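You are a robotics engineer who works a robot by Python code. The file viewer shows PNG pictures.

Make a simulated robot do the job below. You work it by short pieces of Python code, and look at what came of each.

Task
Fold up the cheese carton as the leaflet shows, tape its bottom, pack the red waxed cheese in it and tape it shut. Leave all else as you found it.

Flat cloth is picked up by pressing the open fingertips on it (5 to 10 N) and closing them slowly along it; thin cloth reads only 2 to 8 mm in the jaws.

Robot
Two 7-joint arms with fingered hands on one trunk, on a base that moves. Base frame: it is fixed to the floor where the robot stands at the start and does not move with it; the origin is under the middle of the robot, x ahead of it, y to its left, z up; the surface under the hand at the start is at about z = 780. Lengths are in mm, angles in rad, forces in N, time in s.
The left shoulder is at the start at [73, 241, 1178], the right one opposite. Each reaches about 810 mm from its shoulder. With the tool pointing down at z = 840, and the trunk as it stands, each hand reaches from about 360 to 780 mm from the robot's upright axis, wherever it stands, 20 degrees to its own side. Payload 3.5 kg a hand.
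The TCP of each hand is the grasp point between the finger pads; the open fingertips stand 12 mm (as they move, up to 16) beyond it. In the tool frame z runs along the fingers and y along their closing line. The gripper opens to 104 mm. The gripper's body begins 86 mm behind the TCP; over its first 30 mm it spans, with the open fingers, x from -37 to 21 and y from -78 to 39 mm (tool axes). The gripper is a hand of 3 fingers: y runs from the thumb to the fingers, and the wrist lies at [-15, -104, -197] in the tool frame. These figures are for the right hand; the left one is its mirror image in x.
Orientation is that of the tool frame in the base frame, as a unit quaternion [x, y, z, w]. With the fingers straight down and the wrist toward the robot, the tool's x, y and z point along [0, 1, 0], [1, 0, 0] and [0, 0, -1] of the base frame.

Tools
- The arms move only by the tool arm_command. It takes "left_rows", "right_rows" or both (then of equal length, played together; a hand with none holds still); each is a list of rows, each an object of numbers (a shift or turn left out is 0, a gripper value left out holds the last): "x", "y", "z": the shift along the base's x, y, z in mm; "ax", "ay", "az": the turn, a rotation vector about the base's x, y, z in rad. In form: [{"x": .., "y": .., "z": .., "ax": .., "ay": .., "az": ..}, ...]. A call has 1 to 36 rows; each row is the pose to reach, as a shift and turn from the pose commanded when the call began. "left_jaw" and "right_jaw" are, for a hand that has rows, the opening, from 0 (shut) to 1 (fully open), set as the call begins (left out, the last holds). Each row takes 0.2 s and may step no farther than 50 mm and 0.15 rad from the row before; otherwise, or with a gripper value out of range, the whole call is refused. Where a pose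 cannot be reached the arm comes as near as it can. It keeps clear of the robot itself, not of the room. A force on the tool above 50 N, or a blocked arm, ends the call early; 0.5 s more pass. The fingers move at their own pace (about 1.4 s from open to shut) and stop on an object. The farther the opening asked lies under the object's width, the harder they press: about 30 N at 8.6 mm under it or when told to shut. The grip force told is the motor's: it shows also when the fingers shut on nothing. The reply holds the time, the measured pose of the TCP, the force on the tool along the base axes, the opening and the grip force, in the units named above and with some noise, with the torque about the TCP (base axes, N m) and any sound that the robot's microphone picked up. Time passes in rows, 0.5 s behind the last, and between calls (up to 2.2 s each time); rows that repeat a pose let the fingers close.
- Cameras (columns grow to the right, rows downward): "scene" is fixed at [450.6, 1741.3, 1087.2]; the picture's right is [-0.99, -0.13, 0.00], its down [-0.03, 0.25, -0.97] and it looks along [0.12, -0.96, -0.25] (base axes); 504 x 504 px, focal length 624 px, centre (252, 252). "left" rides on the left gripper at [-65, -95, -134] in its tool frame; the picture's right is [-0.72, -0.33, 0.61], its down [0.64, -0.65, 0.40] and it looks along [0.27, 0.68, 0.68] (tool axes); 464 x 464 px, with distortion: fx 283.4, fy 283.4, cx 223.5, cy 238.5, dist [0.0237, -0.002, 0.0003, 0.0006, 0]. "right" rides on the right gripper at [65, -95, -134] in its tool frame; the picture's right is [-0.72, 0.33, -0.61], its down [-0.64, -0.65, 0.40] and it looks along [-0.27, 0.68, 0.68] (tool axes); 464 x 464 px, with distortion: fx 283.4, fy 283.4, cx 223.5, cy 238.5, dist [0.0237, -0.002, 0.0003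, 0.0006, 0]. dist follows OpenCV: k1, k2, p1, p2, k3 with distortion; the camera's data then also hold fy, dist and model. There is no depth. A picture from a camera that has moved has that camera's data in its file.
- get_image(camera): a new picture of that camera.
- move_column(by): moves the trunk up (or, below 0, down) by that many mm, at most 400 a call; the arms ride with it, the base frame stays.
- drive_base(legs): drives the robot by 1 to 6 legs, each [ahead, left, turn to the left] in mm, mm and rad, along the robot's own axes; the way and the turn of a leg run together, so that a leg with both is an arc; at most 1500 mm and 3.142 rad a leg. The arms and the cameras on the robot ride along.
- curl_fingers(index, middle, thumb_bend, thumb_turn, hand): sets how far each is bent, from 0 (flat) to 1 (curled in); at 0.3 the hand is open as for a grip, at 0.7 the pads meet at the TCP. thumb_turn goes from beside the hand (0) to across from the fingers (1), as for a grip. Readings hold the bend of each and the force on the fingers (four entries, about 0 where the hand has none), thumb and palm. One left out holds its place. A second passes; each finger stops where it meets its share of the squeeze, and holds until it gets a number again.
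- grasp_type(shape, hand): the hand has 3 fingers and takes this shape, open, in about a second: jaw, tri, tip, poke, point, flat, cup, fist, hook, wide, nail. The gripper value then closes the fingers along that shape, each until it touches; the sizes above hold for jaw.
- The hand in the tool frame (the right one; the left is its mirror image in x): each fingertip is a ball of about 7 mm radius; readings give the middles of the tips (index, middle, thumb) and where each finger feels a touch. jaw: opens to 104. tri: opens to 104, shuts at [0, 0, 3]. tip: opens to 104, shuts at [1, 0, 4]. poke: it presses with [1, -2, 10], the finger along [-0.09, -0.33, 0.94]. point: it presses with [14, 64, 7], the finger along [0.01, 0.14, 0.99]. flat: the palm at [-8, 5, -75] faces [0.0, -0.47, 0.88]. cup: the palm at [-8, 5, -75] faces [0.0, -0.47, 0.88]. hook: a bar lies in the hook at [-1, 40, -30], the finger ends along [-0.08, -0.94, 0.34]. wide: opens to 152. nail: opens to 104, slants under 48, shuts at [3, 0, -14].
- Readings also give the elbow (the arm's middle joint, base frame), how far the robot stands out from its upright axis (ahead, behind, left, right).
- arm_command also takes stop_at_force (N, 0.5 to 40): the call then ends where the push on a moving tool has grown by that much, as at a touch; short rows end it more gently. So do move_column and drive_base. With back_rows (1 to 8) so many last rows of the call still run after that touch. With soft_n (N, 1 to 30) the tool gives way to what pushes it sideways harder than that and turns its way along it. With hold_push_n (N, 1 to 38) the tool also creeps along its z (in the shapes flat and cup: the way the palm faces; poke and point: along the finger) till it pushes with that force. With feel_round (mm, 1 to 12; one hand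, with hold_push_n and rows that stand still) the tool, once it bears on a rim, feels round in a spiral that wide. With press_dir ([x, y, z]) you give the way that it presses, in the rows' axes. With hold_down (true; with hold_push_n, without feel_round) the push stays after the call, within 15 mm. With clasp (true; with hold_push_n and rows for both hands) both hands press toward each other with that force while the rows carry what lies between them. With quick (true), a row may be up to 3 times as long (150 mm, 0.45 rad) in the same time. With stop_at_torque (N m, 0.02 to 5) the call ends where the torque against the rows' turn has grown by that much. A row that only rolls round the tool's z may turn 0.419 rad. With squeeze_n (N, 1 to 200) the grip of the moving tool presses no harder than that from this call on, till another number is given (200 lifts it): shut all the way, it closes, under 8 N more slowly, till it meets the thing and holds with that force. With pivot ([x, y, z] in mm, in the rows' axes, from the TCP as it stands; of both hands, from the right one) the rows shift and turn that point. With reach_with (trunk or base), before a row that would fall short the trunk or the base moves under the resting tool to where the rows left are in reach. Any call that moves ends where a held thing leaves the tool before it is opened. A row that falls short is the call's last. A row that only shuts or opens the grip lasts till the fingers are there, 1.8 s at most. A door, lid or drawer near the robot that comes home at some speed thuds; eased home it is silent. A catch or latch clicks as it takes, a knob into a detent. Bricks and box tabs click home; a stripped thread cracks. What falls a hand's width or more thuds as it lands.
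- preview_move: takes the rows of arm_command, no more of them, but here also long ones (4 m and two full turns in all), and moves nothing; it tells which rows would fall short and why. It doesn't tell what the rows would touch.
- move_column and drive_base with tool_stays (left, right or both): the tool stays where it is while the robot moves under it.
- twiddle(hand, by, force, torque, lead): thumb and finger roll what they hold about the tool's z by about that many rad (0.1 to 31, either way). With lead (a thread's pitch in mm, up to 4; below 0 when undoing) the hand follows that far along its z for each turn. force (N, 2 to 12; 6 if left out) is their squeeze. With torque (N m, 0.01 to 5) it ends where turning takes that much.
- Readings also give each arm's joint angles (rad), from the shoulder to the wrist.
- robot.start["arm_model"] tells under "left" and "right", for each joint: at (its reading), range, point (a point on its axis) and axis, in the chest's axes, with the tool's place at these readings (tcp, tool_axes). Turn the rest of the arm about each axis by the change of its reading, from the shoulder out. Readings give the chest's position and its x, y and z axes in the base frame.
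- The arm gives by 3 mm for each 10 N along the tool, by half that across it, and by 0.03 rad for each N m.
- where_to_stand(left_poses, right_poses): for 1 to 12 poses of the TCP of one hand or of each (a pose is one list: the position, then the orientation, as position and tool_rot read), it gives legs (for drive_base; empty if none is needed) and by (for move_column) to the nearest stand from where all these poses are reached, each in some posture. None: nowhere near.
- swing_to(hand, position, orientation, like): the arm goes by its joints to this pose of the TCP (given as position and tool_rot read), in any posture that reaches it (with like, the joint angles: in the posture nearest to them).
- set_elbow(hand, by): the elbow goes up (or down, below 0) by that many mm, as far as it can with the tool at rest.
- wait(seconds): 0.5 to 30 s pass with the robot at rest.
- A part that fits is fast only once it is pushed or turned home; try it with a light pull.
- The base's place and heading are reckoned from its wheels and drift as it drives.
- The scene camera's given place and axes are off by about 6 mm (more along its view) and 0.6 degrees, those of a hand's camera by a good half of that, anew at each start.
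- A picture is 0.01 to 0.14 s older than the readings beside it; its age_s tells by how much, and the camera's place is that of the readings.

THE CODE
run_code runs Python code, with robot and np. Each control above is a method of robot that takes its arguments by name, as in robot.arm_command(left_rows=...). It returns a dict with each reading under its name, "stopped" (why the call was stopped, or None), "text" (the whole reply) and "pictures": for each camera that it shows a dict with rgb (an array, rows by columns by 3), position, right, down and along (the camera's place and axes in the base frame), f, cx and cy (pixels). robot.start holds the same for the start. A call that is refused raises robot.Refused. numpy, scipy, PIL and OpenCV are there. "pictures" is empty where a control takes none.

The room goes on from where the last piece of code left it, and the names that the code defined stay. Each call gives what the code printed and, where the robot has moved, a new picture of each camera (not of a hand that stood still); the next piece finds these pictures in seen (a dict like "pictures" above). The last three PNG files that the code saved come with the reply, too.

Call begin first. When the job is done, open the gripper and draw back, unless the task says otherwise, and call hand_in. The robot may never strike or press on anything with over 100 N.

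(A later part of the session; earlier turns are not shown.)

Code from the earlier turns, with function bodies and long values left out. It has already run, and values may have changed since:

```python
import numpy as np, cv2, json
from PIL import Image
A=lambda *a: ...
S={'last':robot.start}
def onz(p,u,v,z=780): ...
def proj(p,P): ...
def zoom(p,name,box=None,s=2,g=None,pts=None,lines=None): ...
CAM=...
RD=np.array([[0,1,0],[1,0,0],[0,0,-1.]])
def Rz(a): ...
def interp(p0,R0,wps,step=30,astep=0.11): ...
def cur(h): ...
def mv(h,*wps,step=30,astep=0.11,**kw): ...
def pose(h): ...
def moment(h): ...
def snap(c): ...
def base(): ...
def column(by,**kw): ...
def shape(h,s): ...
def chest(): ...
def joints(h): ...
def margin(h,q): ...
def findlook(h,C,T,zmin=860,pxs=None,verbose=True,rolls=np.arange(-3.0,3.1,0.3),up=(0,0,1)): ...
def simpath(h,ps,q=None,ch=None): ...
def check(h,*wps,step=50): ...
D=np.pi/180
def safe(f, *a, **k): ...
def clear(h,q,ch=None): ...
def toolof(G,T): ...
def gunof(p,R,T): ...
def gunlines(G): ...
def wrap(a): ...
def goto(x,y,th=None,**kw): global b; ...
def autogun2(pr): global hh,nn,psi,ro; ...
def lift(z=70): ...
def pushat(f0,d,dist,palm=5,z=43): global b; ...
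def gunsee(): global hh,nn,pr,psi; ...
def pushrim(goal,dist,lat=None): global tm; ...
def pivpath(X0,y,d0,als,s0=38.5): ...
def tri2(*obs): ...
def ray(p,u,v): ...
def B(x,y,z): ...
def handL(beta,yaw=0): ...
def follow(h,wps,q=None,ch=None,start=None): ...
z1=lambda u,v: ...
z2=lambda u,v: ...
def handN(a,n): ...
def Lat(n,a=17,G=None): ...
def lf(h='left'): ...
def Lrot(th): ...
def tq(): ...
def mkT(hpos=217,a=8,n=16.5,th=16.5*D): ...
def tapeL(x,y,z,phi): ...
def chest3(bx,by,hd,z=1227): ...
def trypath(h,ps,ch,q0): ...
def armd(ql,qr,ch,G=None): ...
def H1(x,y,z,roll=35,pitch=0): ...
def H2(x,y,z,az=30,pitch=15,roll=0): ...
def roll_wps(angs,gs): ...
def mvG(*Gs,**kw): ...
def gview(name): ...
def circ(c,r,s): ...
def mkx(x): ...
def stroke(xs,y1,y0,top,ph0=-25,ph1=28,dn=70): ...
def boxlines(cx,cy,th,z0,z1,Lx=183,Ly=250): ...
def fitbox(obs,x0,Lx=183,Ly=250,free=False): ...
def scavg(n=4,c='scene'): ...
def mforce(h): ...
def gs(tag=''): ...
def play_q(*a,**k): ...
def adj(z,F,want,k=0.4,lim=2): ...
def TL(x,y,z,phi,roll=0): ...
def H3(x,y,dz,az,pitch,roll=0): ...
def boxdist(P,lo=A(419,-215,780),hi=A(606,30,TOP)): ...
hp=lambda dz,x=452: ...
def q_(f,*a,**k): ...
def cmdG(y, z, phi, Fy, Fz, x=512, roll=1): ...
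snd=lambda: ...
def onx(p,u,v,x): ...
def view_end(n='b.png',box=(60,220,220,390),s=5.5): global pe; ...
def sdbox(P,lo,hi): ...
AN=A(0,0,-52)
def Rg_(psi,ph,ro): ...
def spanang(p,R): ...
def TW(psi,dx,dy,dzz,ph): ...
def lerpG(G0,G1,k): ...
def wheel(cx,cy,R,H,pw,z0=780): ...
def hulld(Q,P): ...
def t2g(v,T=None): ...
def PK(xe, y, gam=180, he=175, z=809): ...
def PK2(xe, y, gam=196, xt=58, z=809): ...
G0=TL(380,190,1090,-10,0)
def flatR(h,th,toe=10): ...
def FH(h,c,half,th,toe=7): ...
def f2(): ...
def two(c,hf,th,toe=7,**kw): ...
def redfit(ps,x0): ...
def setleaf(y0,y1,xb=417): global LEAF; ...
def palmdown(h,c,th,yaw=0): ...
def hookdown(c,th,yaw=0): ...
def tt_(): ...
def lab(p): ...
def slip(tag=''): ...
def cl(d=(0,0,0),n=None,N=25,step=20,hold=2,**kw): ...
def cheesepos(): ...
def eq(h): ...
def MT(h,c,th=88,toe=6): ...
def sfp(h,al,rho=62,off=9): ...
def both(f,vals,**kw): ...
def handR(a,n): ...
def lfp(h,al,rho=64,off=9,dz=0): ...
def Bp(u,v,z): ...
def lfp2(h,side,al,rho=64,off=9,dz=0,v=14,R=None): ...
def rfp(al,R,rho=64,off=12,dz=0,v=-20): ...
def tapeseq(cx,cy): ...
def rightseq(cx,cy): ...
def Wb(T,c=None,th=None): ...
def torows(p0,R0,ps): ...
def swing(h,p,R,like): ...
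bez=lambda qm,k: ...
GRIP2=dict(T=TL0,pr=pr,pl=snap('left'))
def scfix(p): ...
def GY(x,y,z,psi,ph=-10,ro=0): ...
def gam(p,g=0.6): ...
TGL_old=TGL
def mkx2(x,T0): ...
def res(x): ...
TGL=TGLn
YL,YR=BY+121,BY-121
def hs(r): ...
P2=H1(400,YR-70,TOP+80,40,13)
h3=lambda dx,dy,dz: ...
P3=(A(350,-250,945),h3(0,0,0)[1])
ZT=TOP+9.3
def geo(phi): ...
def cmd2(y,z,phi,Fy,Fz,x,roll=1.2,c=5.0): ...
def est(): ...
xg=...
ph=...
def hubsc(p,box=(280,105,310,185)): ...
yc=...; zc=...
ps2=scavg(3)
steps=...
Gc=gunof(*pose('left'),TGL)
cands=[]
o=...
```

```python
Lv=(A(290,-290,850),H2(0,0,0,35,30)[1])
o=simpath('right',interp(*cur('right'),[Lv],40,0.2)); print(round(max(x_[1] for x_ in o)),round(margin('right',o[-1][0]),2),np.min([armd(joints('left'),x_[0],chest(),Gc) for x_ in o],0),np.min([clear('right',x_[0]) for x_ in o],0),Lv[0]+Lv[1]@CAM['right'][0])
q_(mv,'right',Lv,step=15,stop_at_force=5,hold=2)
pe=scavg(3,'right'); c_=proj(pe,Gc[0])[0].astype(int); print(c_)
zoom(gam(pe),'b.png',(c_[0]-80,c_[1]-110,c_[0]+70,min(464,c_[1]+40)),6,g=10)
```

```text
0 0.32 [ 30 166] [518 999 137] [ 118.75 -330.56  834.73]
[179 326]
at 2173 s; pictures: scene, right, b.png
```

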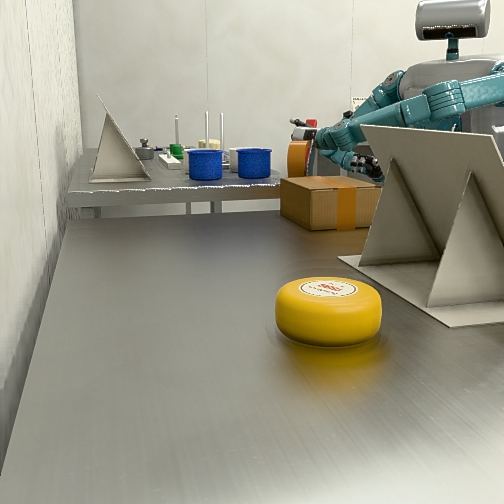

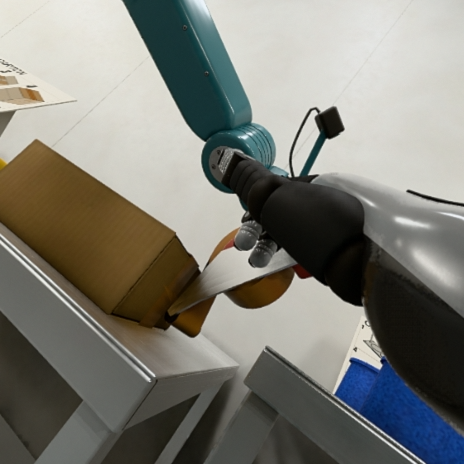

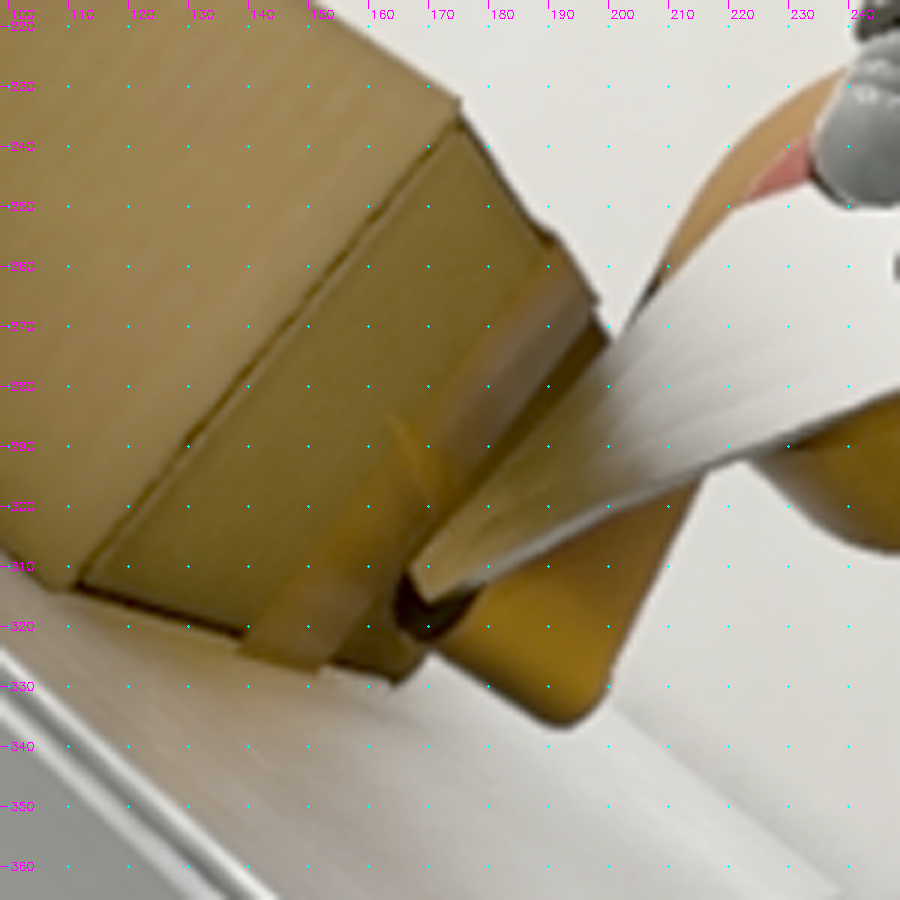

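```python
def ony(p,u,v,y):
    o,d=ray(p,u,v); return o+d*(y-o[1])/d[1]
print('corner',onz(pe,111,313.5,780),onz(pe,164.5,329.5,780),'top',onx(pe,175,233,381))
yw=onz(pe,111,313.5,780)[1]
for yw in (-190,-193,-196):
    print(yw,'anchor',ony(pe,163.5,284.5,yw),'top near edge',ony(pe,190.5,254.5,yw),'bottom near edge',ony(pe,138,323.5,yw))
Oold=A(512,-212.3,972); print('old anchor rel',AN-Oold)
AN_old=AN.copy()
for s_ in [(0,0,-23,-80,18),(-15,20,-23,-80,18),(-22,25,-23,-80,18),(-30,30,-23,-80,18)]:
    print(s_,np.round(spanang(Oold+A(*s_[1:4]),Rg_(s_[0],s_[4],1)),1))
print('blade',np.arctan2(18,22.5)/D-np.arcsin(12/28.8)/D,np.sqrt(28.8**2-144))
zoom(gam(pe),'b.png',(c_[0]-80,c_[1]-110,c_[0]+70,min(464,c_[1]+40)),6,g=10,lines=gunlines(gunof(*pose('left'),TGL)))
for k in ('path','seq','steps','wps','best','sol','s_'):
    pass
```

```text
corner [ 417.52 -179.47  780.  ] [ 612.54 -178.45  780.  ] top [ 381.   -195.88  885.14]
-190 anchor [ 457.18 -190.    837.26] top near edge [ 466.06 -190.    888.86] bottom near edge [ 470.71 -190.    781.69]
-193 anchor [ 449.97 -193.    837.22] top near edge [ 458.66 -193.    887.72] bottom near edge [ 463.21 -193.    782.83]
-196 anchor [ 442.75 -196.    837.18] top near edge [ 451.25 -196.    886.59] bottom near edge [ 455.7  -196.    783.98]
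old anchor rel [ -512.    212.3 -1024. ]
(0, 0, -23, -80, 18) [-176.6  981.3 -495.4]
(-15, 20, -23, -80, 18) [-168.1  958.  -558.2]
(-22, 25, -23, -80, 18) [-163.7  954.2 -569.5]
(-30, 30, -23, -80, 18) [-158.7  956.4 -570.5]
blade 14.035489901926013 26.180909075125715
at 2173 s; pictures: b.png
```

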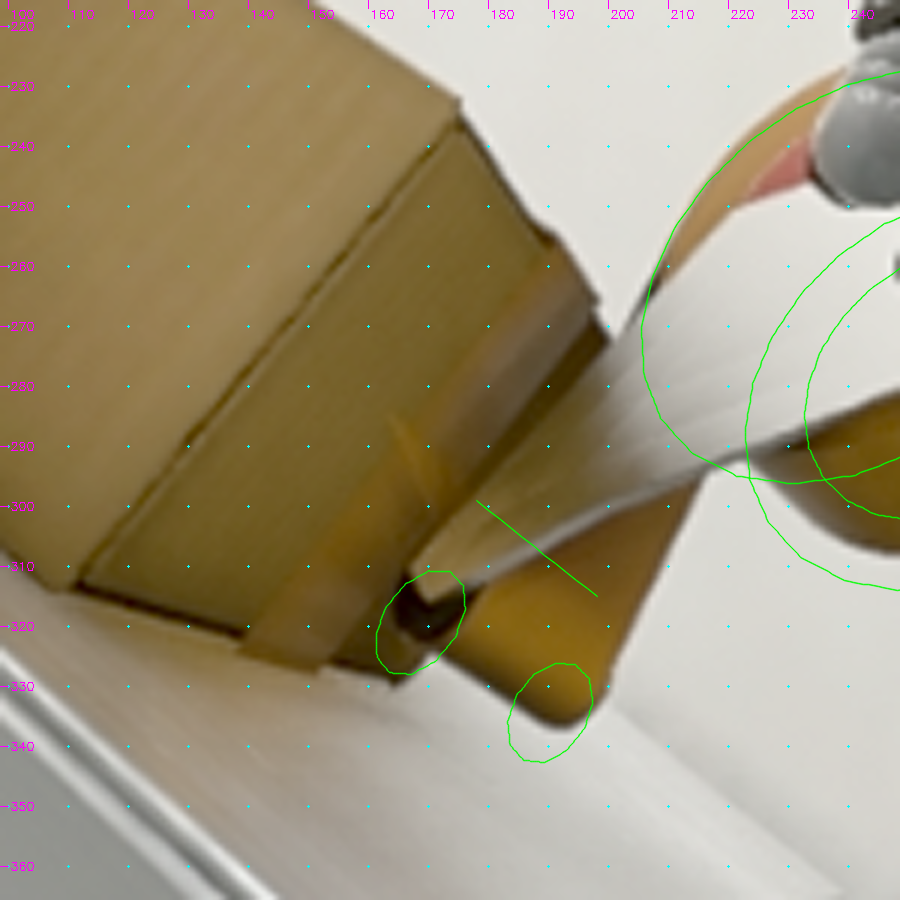

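```python
AN=A(0,0,-53)
for s_ in [(-30,30,-27,-81,19),(-30,30,-27,-84,19),(-30,30,-27,-87,18),(-32,32,-27,-87,17)]:
    print(np.round(spanang(A(*s_[1:4]),Rg_(s_[0],s_[4]-2,1)),1))
    r=play_q(TW(*s_),step=2,astep=0.025,hold=3,stop_at_force=6); Fe,Me=gs(str(s_))
    if any('snap' in t_ for t_ in hs(r)): print('SNAP'); break
    if r['stopped'] or np.linalg.norm(Fe)>4: break
pe=scavg(3,'right'); zoom(gam(pe),'b.png',(c_[0]-80,c_[1]-110,c_[0]+70,min(464,c_[1]+40)),6,g=10)
```

```text
[  9.2  25.9 -40. ]
(-30, 30, -27, -81, 19) rol [ 508.8 -223.7  803.4] dev [-0.2 -0.7 -0.6] phi 16.9 Fe [ 0.  -0.1 -0.1] Me [-0.01  0.02 -0.01] rxF [-0.04  0.   -0.02] ff [18.8, 19.5, 31.1, 5.8] | R [-0.1 -0.  -0.1] []
[ 10.   29.1 -40. ]
(-30, 30, -27, -84, 19) rol [ 509.7 -223.9  801.8] dev [ 0.7 -0.9  0.8] phi 16.9 Fe [ 0.6  0.4 -0. ] Me [-0.09 -0.04  0.03] rxF [ 0.06 -0.08 -0.07] ff [18.8, 19.5, 30.9, 5.9] | R [ 0.1 -0.2 -0.1] ['snap']
SNAP
at 2176 s; pictures: scene, left, b.png
```

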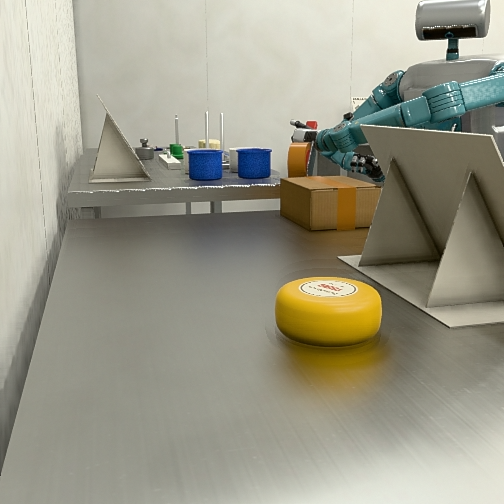

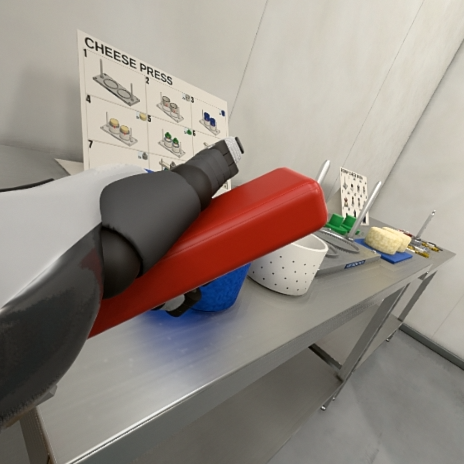

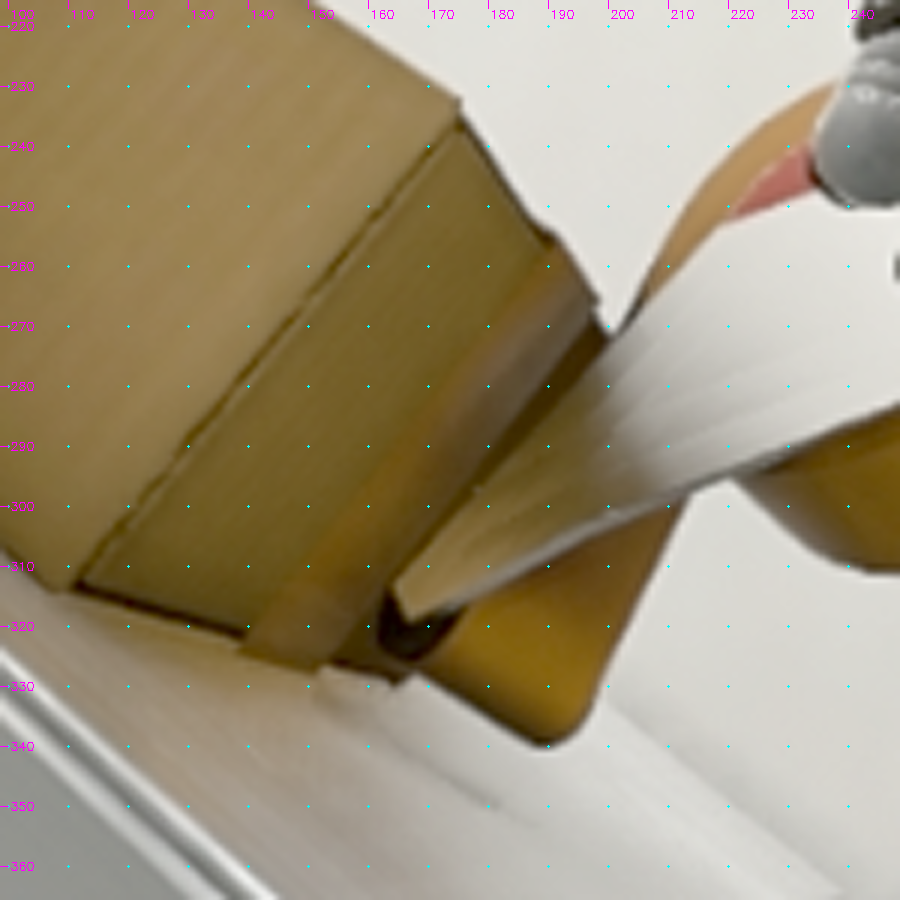

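```python
Ls=[TW(-30,30,-38,-72,19),TW(-20,20,-45,-20,17),TW(-5,0,-45,60,8),TL(460,-60,1010,-10),TL(430,130,1020,-15)]
o=simpath('left',interp(*cur('left'),[toolof(G,TGL) for G in Ls],50,0.2)); print(round(max(x_[1] for x_ in o)),min(margin('left',x_[0]) for x_ in o),min(armd(x_[0],joints('right'),chest())[0] for x_ in o),np.min([clear('left',x_[0]) for x_ in o],0))
r=play_q(*Ls[:2],step=8,astep=0.04,stop_at_force=5); gs()
r=play_q(*Ls[2:],step=20,astep=0.07); gs()
pe=scavg(3,'right'); zoom(gam(pe),'b.png',(60,200,240,370),5,g=10)
ps=scavg(4); zoom(gam(scfix(ps),0.7),'s.png',(270,150,385,240),8,g=10)
```

```text
0 0.4807149446760677 60 [242 165  59]
 rol [ 498.6 -241.4  864.9] dev [-0.4 -0.4 -0.1] phi 16.2 Fe [-0.4 -0.6  0.1] Me [-0.06 -0.    0.04] rxF [-0.06  0.06  0.06] ff [18.8, 19.6, 30.9, 6.2] | R [ 0.2 -0.2  0.9] []
 rol [ 430.9  128.5 1019.5] dev [ 0.9 -1.5 -0.5] phi -15.0 Fe [ 0.1  0.1 -0. ] Me [-0.04 -0.01  0.03] rxF [ 0.01 -0.03 -0.01] ff [19.0, 19.1, 29.5, 9.8] | R [-0.   1.3  0.1] []
at 2186 s; pictures: scene, left, b.png, s.png
```

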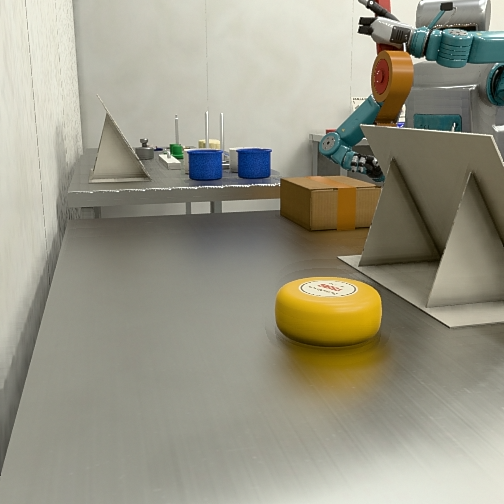

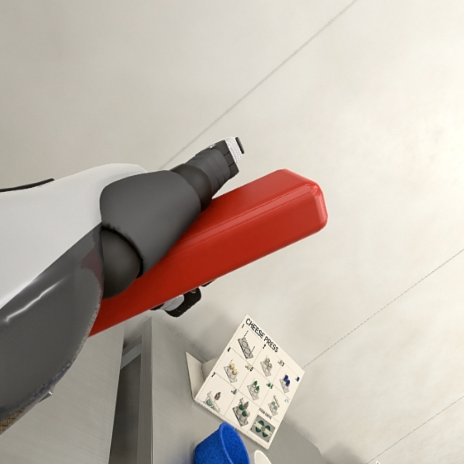

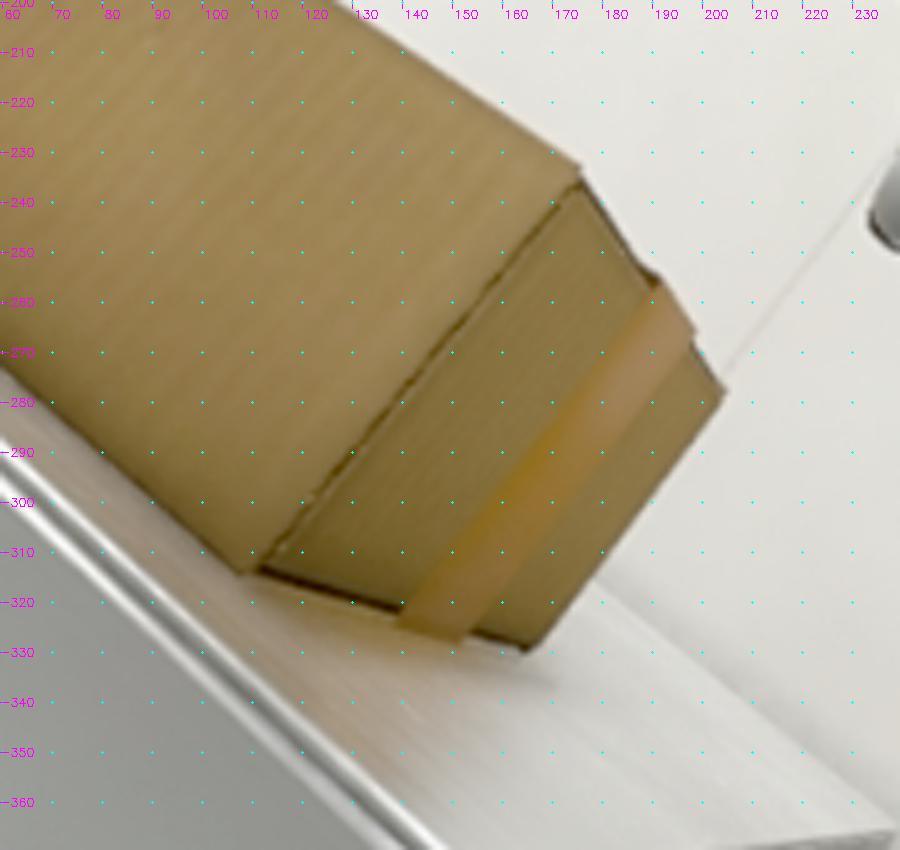

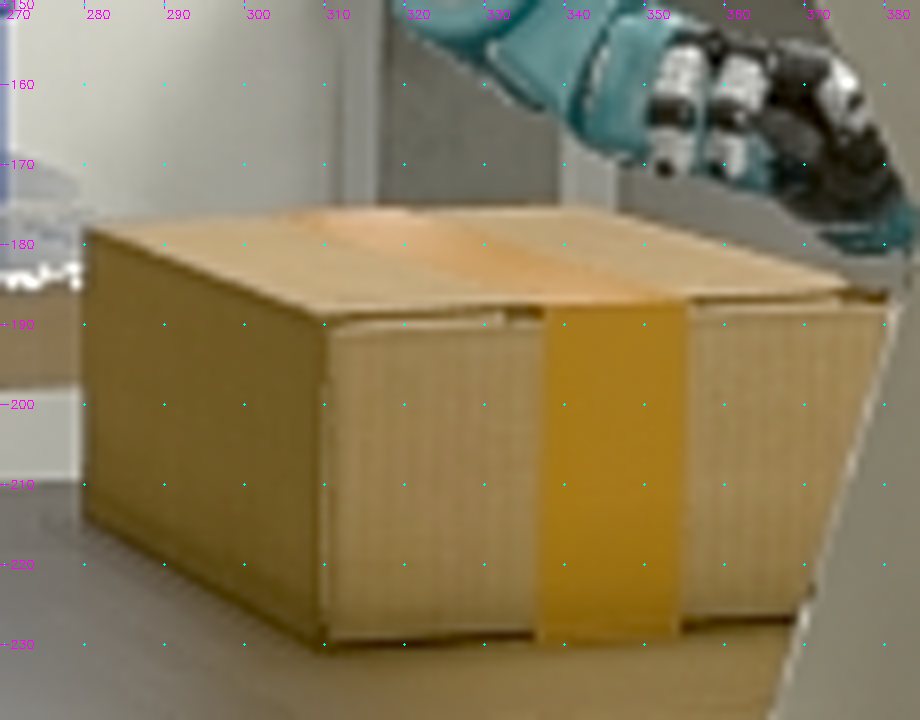

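```python
Lk=(A(420,-130,1060),Rz(40*D)@RD)
wps=[P3,P2,(A(400,-230,1040),Rz(20*D)@RD),Lk]
o=simpath('right',interp(*cur('right'),wps,40,0.2)); Gc=gunof(*pose('left'),TGL)
print(round(max(x_[1] for x_ in o)),round(min(margin('right',x_[0]) for x_ in o),2),np.min([armd(joints('left'),x_[0],chest(),Gc) for x_ in o],0),np.min([clear('right',x_[0]) for x_ in o],0))
q_(mv,'right',*wps[:3],step=25,astep=0.09,hold=2)
p1=scavg(2,'right'); zoom(gam(p1,0.8),'a.png',(0,0,320,320),3)
q_(mv,'right',(A(430,-150,1060),Rz(40*D)@RD),step=25,astep=0.09,hold=2)
p2=scavg(2,'right'); zoom(gam(p2,0.8),'b.png',(0,80,320,464),2.6)
print(joints('right'))
```

```text
0 0.17 [178 190] [374 160 112]
[ 1.76  0.07 -1.13  1.35  1.01 -1.53  0.72]
at 2194 s; pictures: scene, right, a.png, b.png
```

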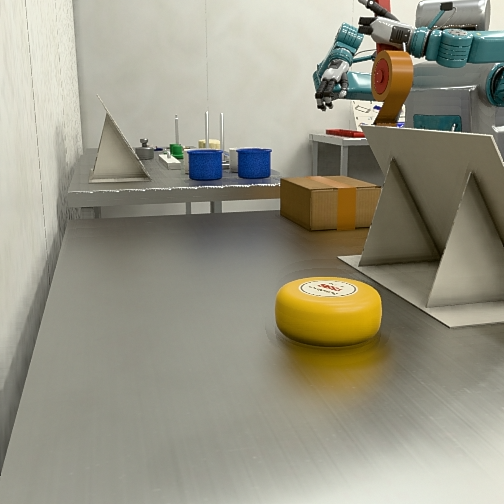

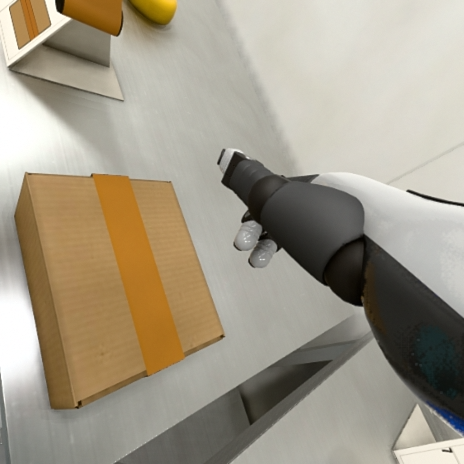

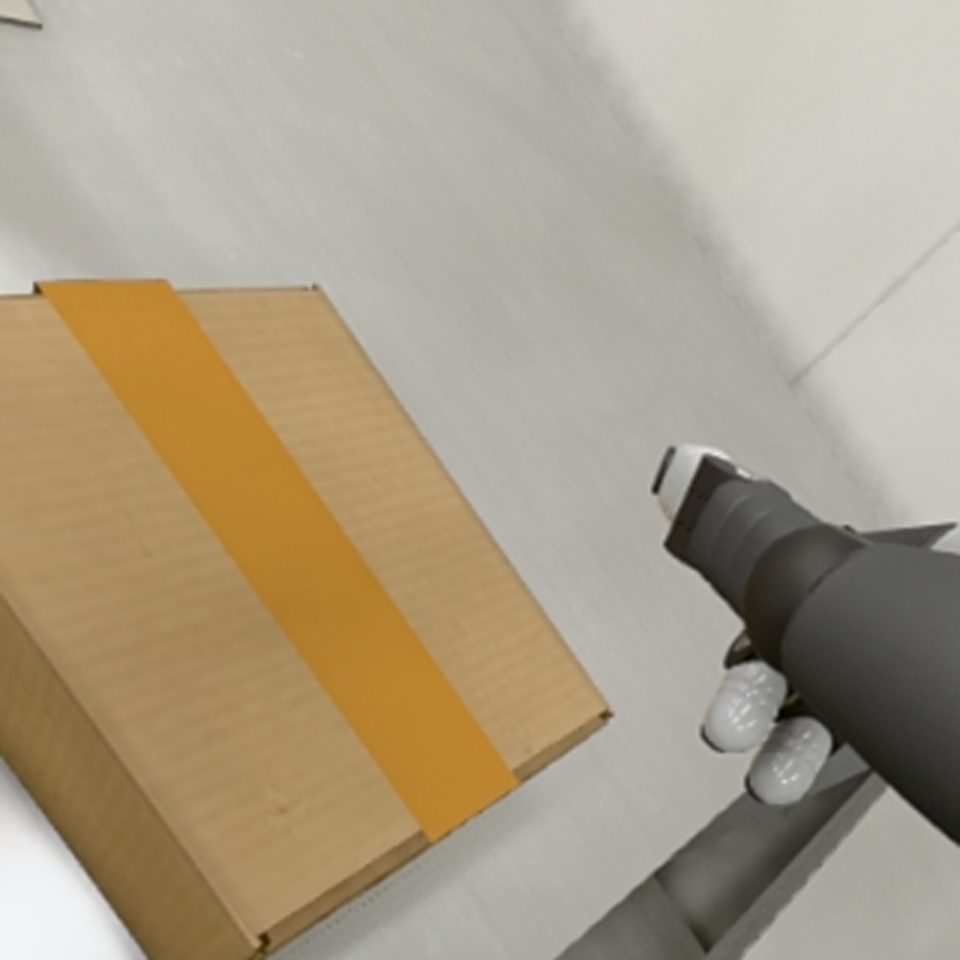

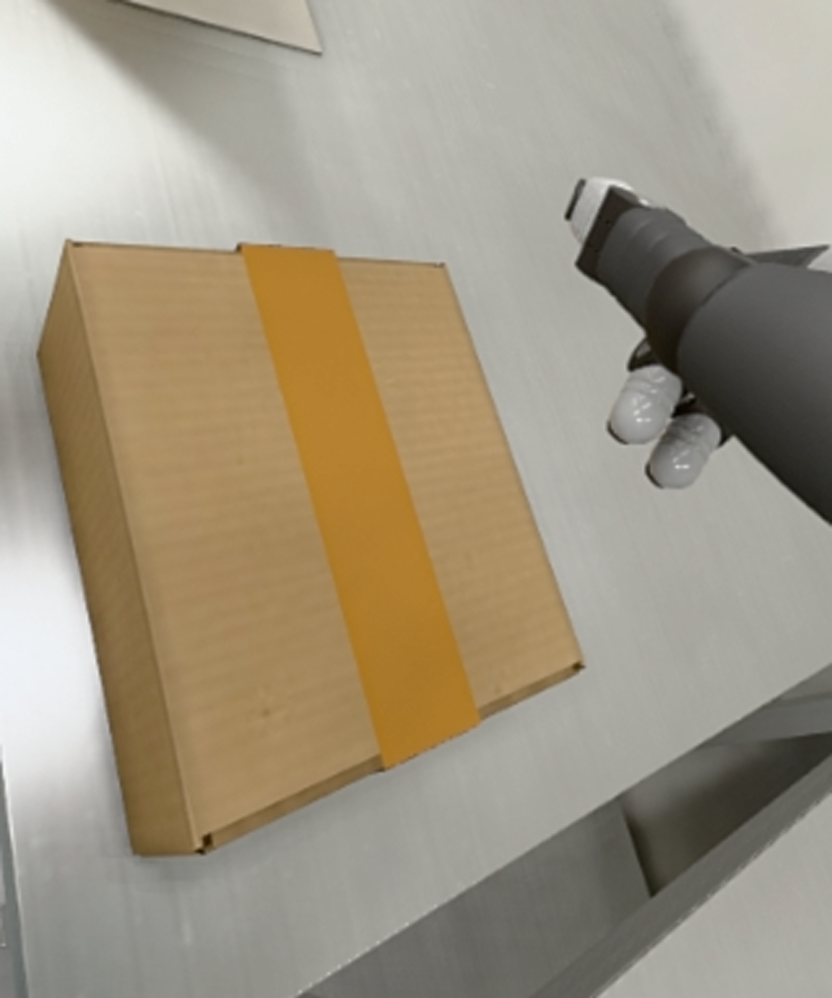

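```python
TGL_tape=TGL; TGL=TGL_old
b0=base(); Rb=Rz(b0[2])
def frm(p,R): return A(b0[0],b0[1],0)+Rb@(A(p)-A(-212,77,0)),Rb@R
Tl=frm(*toolof((A(370,150,1020),G0[1]),TGL)); Tr=frm(A(370,-110,1060),Rz(40*D)@RD)
check('right',Tr); check('left',Tl)
q_(mv,'right',Tr); q_(safe,mv,'left',Tl,step=20,astep=0.07)
q_(shape,'right','wide')
goto(-212,-340,0); goto(-212,77,0)
column(1030-chest()[0][2],tool_stays='both')
print(pose('left'),joints('left'),pose('right')[0])
```

```text
right maxerr 0.0 0.0 margin 0.53 clear leaf/table [435 304 205] q [ 1.77  0.78 -1.16  1.61  1.51 -1.35  0.12] elbow [ 298.59 -693.28 1144.14]
    every row is in reach
left maxerr 0.0 0.0 margin 0.33 clear leaf/table [272 381 210] q [ 1.37  0.28 -0.73  1.92  0.35 -1.13  2.24] elbow [ 157.21   34.22 1037.88]
    left hand would fall short: row 2 (row 2: the arm would meet the other arm; short by 20.0 mm and 0.035 rad; the last pose is in reach with the trunk moved by -50.0 mm; with reach_with the robot looks for a place from which the rows are in reach)
left p [ 395.75 -367.05 1241.4 ] F [ 0.23 -0.52 -3.9 ] M [-0.51 -0.23  0.03] w 1.5 gf 30.4 ff [18.4, 18.7, 0.0, 0.0, 28.4, 9.5] touch [array([ 367.74, -324.09, 1249.85]), array([ 360.34, -318.11, 1233.26]), array([ 362.44, -306.12, 1262.75])]
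right p [ 371.3  -529.58 1061.4 ] F [-0.15  0.7   0.  ] M [-0.01  0.02  0.03] w 151.5 gf 0.0 ff [0.0, 0.0, 0.0, 0.1, 0.1, 0.0]  
   stops so far : 3, the hardest at 52 N
base [-215.98 -344.46   -0.  ]
left p [ 402.16   43.61 1240.9 ] F [ 0.02 -0.22 -3.7 ] M [-0.46 -0.23  0.02] w 1.5 gf 29.8 ff [18.3, 18.6, 0.1, 0.1, 28.4, 9.4] touch [array([ 373.93,   86.81, 1249.16]), array([ 366.08,   93.34, 1233.08]), array([ 369.45,  104.48, 1263.13])]
right p [ 376.12 -117.77 1060.1 ] F [ 0.67 -0.48 -0.9 ] M [-0.02  0.02 -0.01] w 151.5 gf 0.0 ff [0.0, 0.0, 0.1, 0.0, 0.1, 0.1]  
   stops so far : 3, the hardest at 52 N
base [-206.9    68.92   -0.  ]
left p [ 401.99   43.46 1241.4 ] F [-0.69  0.16 -3.9 ] M [-0.45 -0.28 -0.01] w 1.5 gf 30.5 ff [18.4, 18.5, 0.0, 0.0, 28.4, 9.6] touch [array([ 374.55,   86.89, 1250.03]), array([ 365.47,   92.89, 1232.7 ]), array([ 369.68,  104.62, 1263.02])]
right p [ 375.42 -117.92 1063.5 ] F [-0.06  0.67 -0.7 ] M [ 0.01 -0.    0.02] w 151.5 gf 0.0 ff [0.0, 0.1, 0.0, 0.0, 0.0, 0.0]  
   stops so far : 3, the hardest at 52 N
chest [-115.8, 31.2, 1032.7] [-125.0, 629.0]
(array([ 401.99,   43.46, 1241.4 ]), array([[-0.03,  0.91,  0.4 ],
       [-0.  ,  0.4 , -0.91],
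       [-1.  , -0.03, -0.01]])) [ 2.    0.43 -0.99  1.88  0.64 -1.18  2.54] [ 375.42 -117.92 1063.5 ]
at 2208 s; pictures: scene, right, left
```

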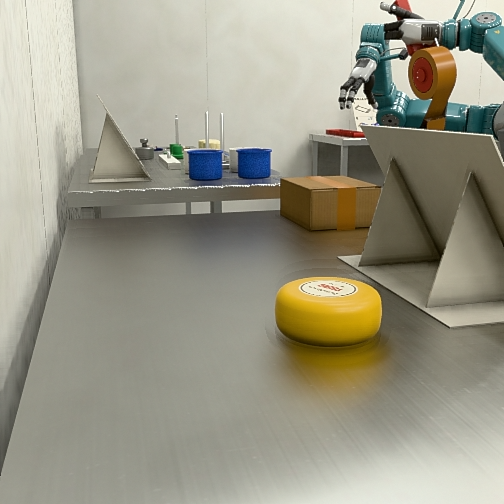

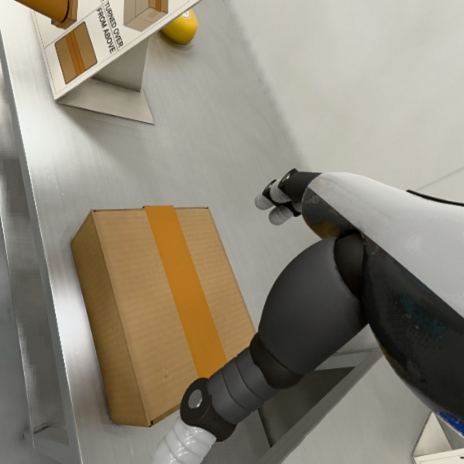

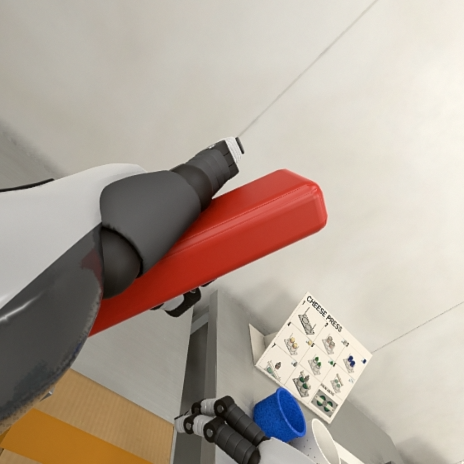

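```python
q_(mv,'right',(A(370,-90,1030),Rz(40*D)@RD),hold=2)
print(armd(joints('left'),joints('right'),chest(),gunof(*pose('left'),TGL_tape)))
pr=scavg(2,'right'); zoom(pr,'r.png',(0,60,200,260),5,g=10)
print('before',onz(pr,70,103,781),onz(pr,169,127,783),'edge',onz(pr,47.5,200,780))
```

```text
(150, 160)
before [425.37 296.26 781.  ] [613.45 290.2  783.  ] edge [360.74 116.26 780.  ]
at 2209 s; pictures: scene, right, r.png
```

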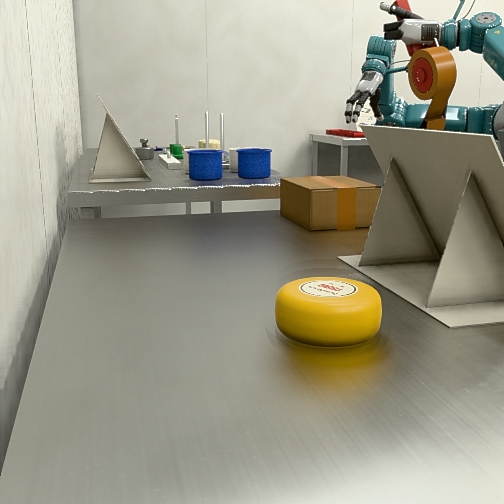

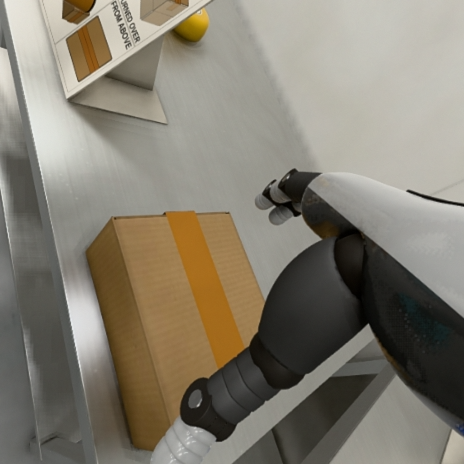

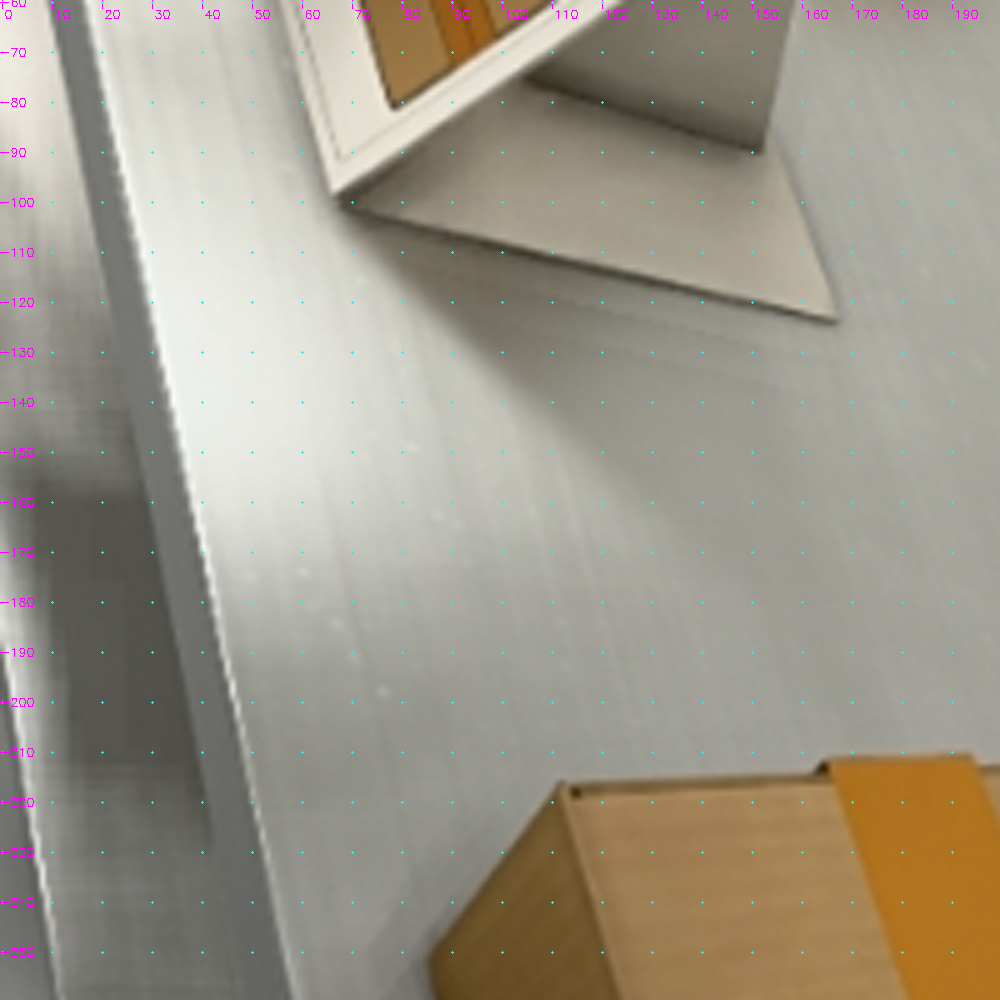

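```python
d1=onz(pr,67,101,781)-onz(pr,70,103,781); d2=onz(pr,167.5,124,783)-onz(pr,169,127,783); d3=onz(pr,46.3,200,780)-onz(pr,47.5,200,780); print(d1,d2,d3)
OFF2=A((d1[0]+d3[0])/2,(d1[1]+d2[1])/2,0); print(OFF2)
Tp=(GRIP2['T'][0]+OFF2,GRIP2['T'][1])
Gh=gunof(Tp[0]+A(-28,0,200),Tp[1],TGL); Gc=gunof(*cur('left'),TGL)
seq=[lerpG(Gc,Gh,k) for k in np.linspace(0,1,9)[1:]]
o=simpath('left',[toolof(G,TGL) for G in seq]+[(Tp[0]+A(-28,0,70),Tp[1]),Tp])
for x_,G in zip(o,seq+[None,None]): print(round(x_[1]),x_[0],round(margin('left',x_[0]),2),clear('left',x_[0]),armd(x_[0],joints('right'),chest(),G))
r=q_(safe,mv,'left',*[toolof(G,TGL) for G in seq],step=14,astep=0.06)
r=safe(mv,'left',(Tp[0]+A(-28,0,85),Tp[1]),step=10,stop_at_force=5,hold=2); print(joints('left'))
pr=snap('right'); zoom(pr,'r.png',(0,40,240,260),4)
```

```text
[-3.85  2.81  0.  ] [-1.08  7.39  0.  ] [-1.39 -0.01  0.  ]
[-2.62  5.1   0.  ]
0 [ 1.8   0.39 -0.84  2.05  0.39 -1.2   2.43] 0.46 (236, 402, 308) (152, 158)
0 [ 1.59  0.35 -0.75  2.19  0.16 -1.14  2.29] 0.32 (211, 392, 288) (153, 163)
0 [ 1.38  0.32 -0.7   2.29 -0.05 -0.96  2.17] 0.22 (197, 999, 267) (155, 166)
0 [ 1.15  0.3  -0.67  2.33 -0.25 -0.69  2.07] 0.19 (209, 999, 244) (156, 169)
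0 [ 0.91  0.25 -0.59  2.3  -0.42 -0.31  2.  ] 0.22 (232, 999, 212) (160, 174)
0 [ 0.71  0.14 -0.48  2.19 -0.52  0.13  1.9 ] 0.32 (213, 999, 181) (165, 179)
0 [ 0.62  0.06 -0.38  2.01 -0.49  0.55  1.72] 0.46 (163, 999, 154) (174, 186)
0 [ 0.66  0.05 -0.36  1.78 -0.39  0.92  1.53] 0.46 (108, 999, 126) (185, 196)
0 [ 0.58  0.07 -0.41  1.42 -0.3   1.32  1.3 ] 0.47 (98, 999, 100) (228, 999)
0 [ 0.74  0.04 -0.49  0.93 -0.23  1.62  1.17] 0.39 (109, -177, 81) (259, 999)
left p [272.17  82.95 922.7 ] F [-0.41 -0.06 -4.39] M [-0.48  0.34 -0.04] w 1.1 gf 30.0 ff [20.1, 18.1, 0.1, 0.1, 28.5, 16.9] touch [array([266.12, 127.92, 894.85]), array([281.96, 133.94, 885.9 ]), array([252.28, 145.21, 889.16])]
   stops so far : 3, the hardest at 52 N
[ 0.58  0.1  -0.43  1.48 -0.27  1.25  1.3 ]
at 2221 s; pictures: scene, left, r.png
```

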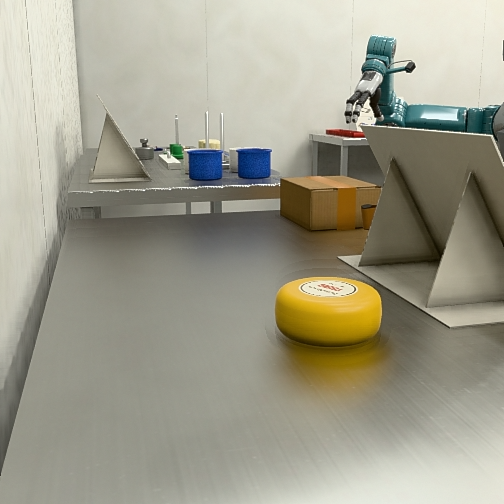

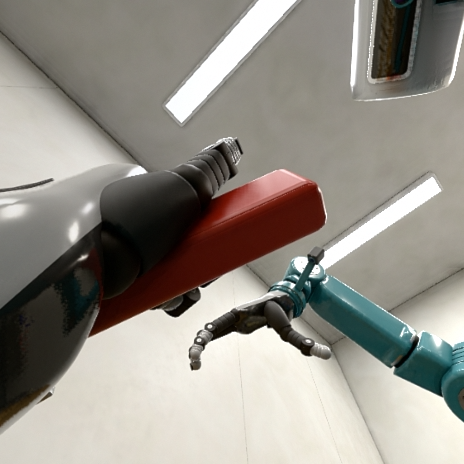

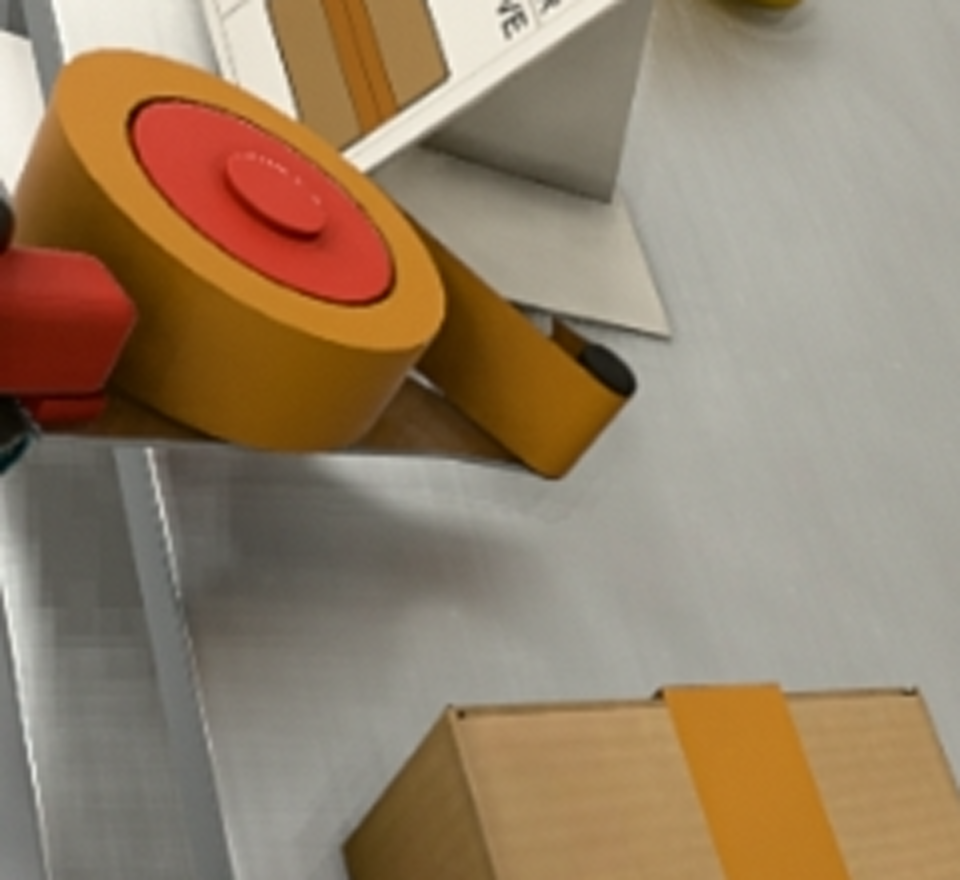

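```python
for dx,dz in ((-28,60),(-24,48),(-18,38),(-12,28),(-7,20),(-4,13),(-2,8),(0,4),(0,1.5)):
    r=q_(safe,mv,'left',(Tp[0]+A(dx,0,dz),Tp[1]),step=4,stop_at_force=9,hold=2)
    F=mforce('left'); print(dz,np.round(F,1),np.round(moment('left'),2),S['last']['left_finger forces'],np.round(pose('left')[0]-Tp[0],1))
    if r['stopped'] or F[2]>6: break
pl=snap('left'); pr=snap('right'); zoom(pr,'r.png',(0,40,240,260),4)
Image.fromarray(np.hstack([zoom(GRIP2['pl'],None,(80,120,340,340),2.8,g=20),zoom(pl,None,(80,120,340,340),2.8,g=20)])).save('l.png')
```

```text
60 [ 0.  -0.6 -4.2] [-0.49  0.4  -0.03] [20.1, 18.0, 0.1, 0.1, 28.6, 17.0] [-28.1   1.3  60. ]
48 [-1.3 -0.8 -1.5] [-0.21 -0.06  0.03] [19.9, 18.1, 0.0, 0.0, 26.6, 15.5] [-25.1   0.3  48.5]
38 [-1.6 -0.1  0.4] [-0.  -0.5  0.1] [20.0, 18.7, 0.0, 0.0, 25.5, 17.2] [-18.5   1.1  39. ]
28 [-1.6 -0.2  1.8] [ 0.15 -0.75  0.19] [20.8, 19.0, 0.1, 0.0, 25.1, 21.2] [-14.7  -0.4  29.2]
20 [-1.7  0.3  1.7] [ 0.19 -0.8   0.17] [21.4, 19.5, 0.1, 0.0, 25.7, 23.7] [-8.9 -0.9 21.7]
13 [-2.4 -0.2  3.2] [ 0.33 -0.8   0.16] [22.8, 19.0, 0.1, 0.0, 27.3, 26.7] [-5.5 -0.3 15.4]
8 [-2.7 -0.7  4.1] [ 0.6  -0.74  0.17] [23.2, 18.4, 0.0, 0.0, 29.0, 23.5] [-3.1  0.1  9.8]
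4 [-3.8 -1.7  8.3] [ 0.86 -0.6   0.28] [25.0, 18.6, 0.1, 0.0, 30.4, 20.7] [-1.7 -2.1  6. ]
at 2231 s; pictures: scene, left, r.png, l.png
```

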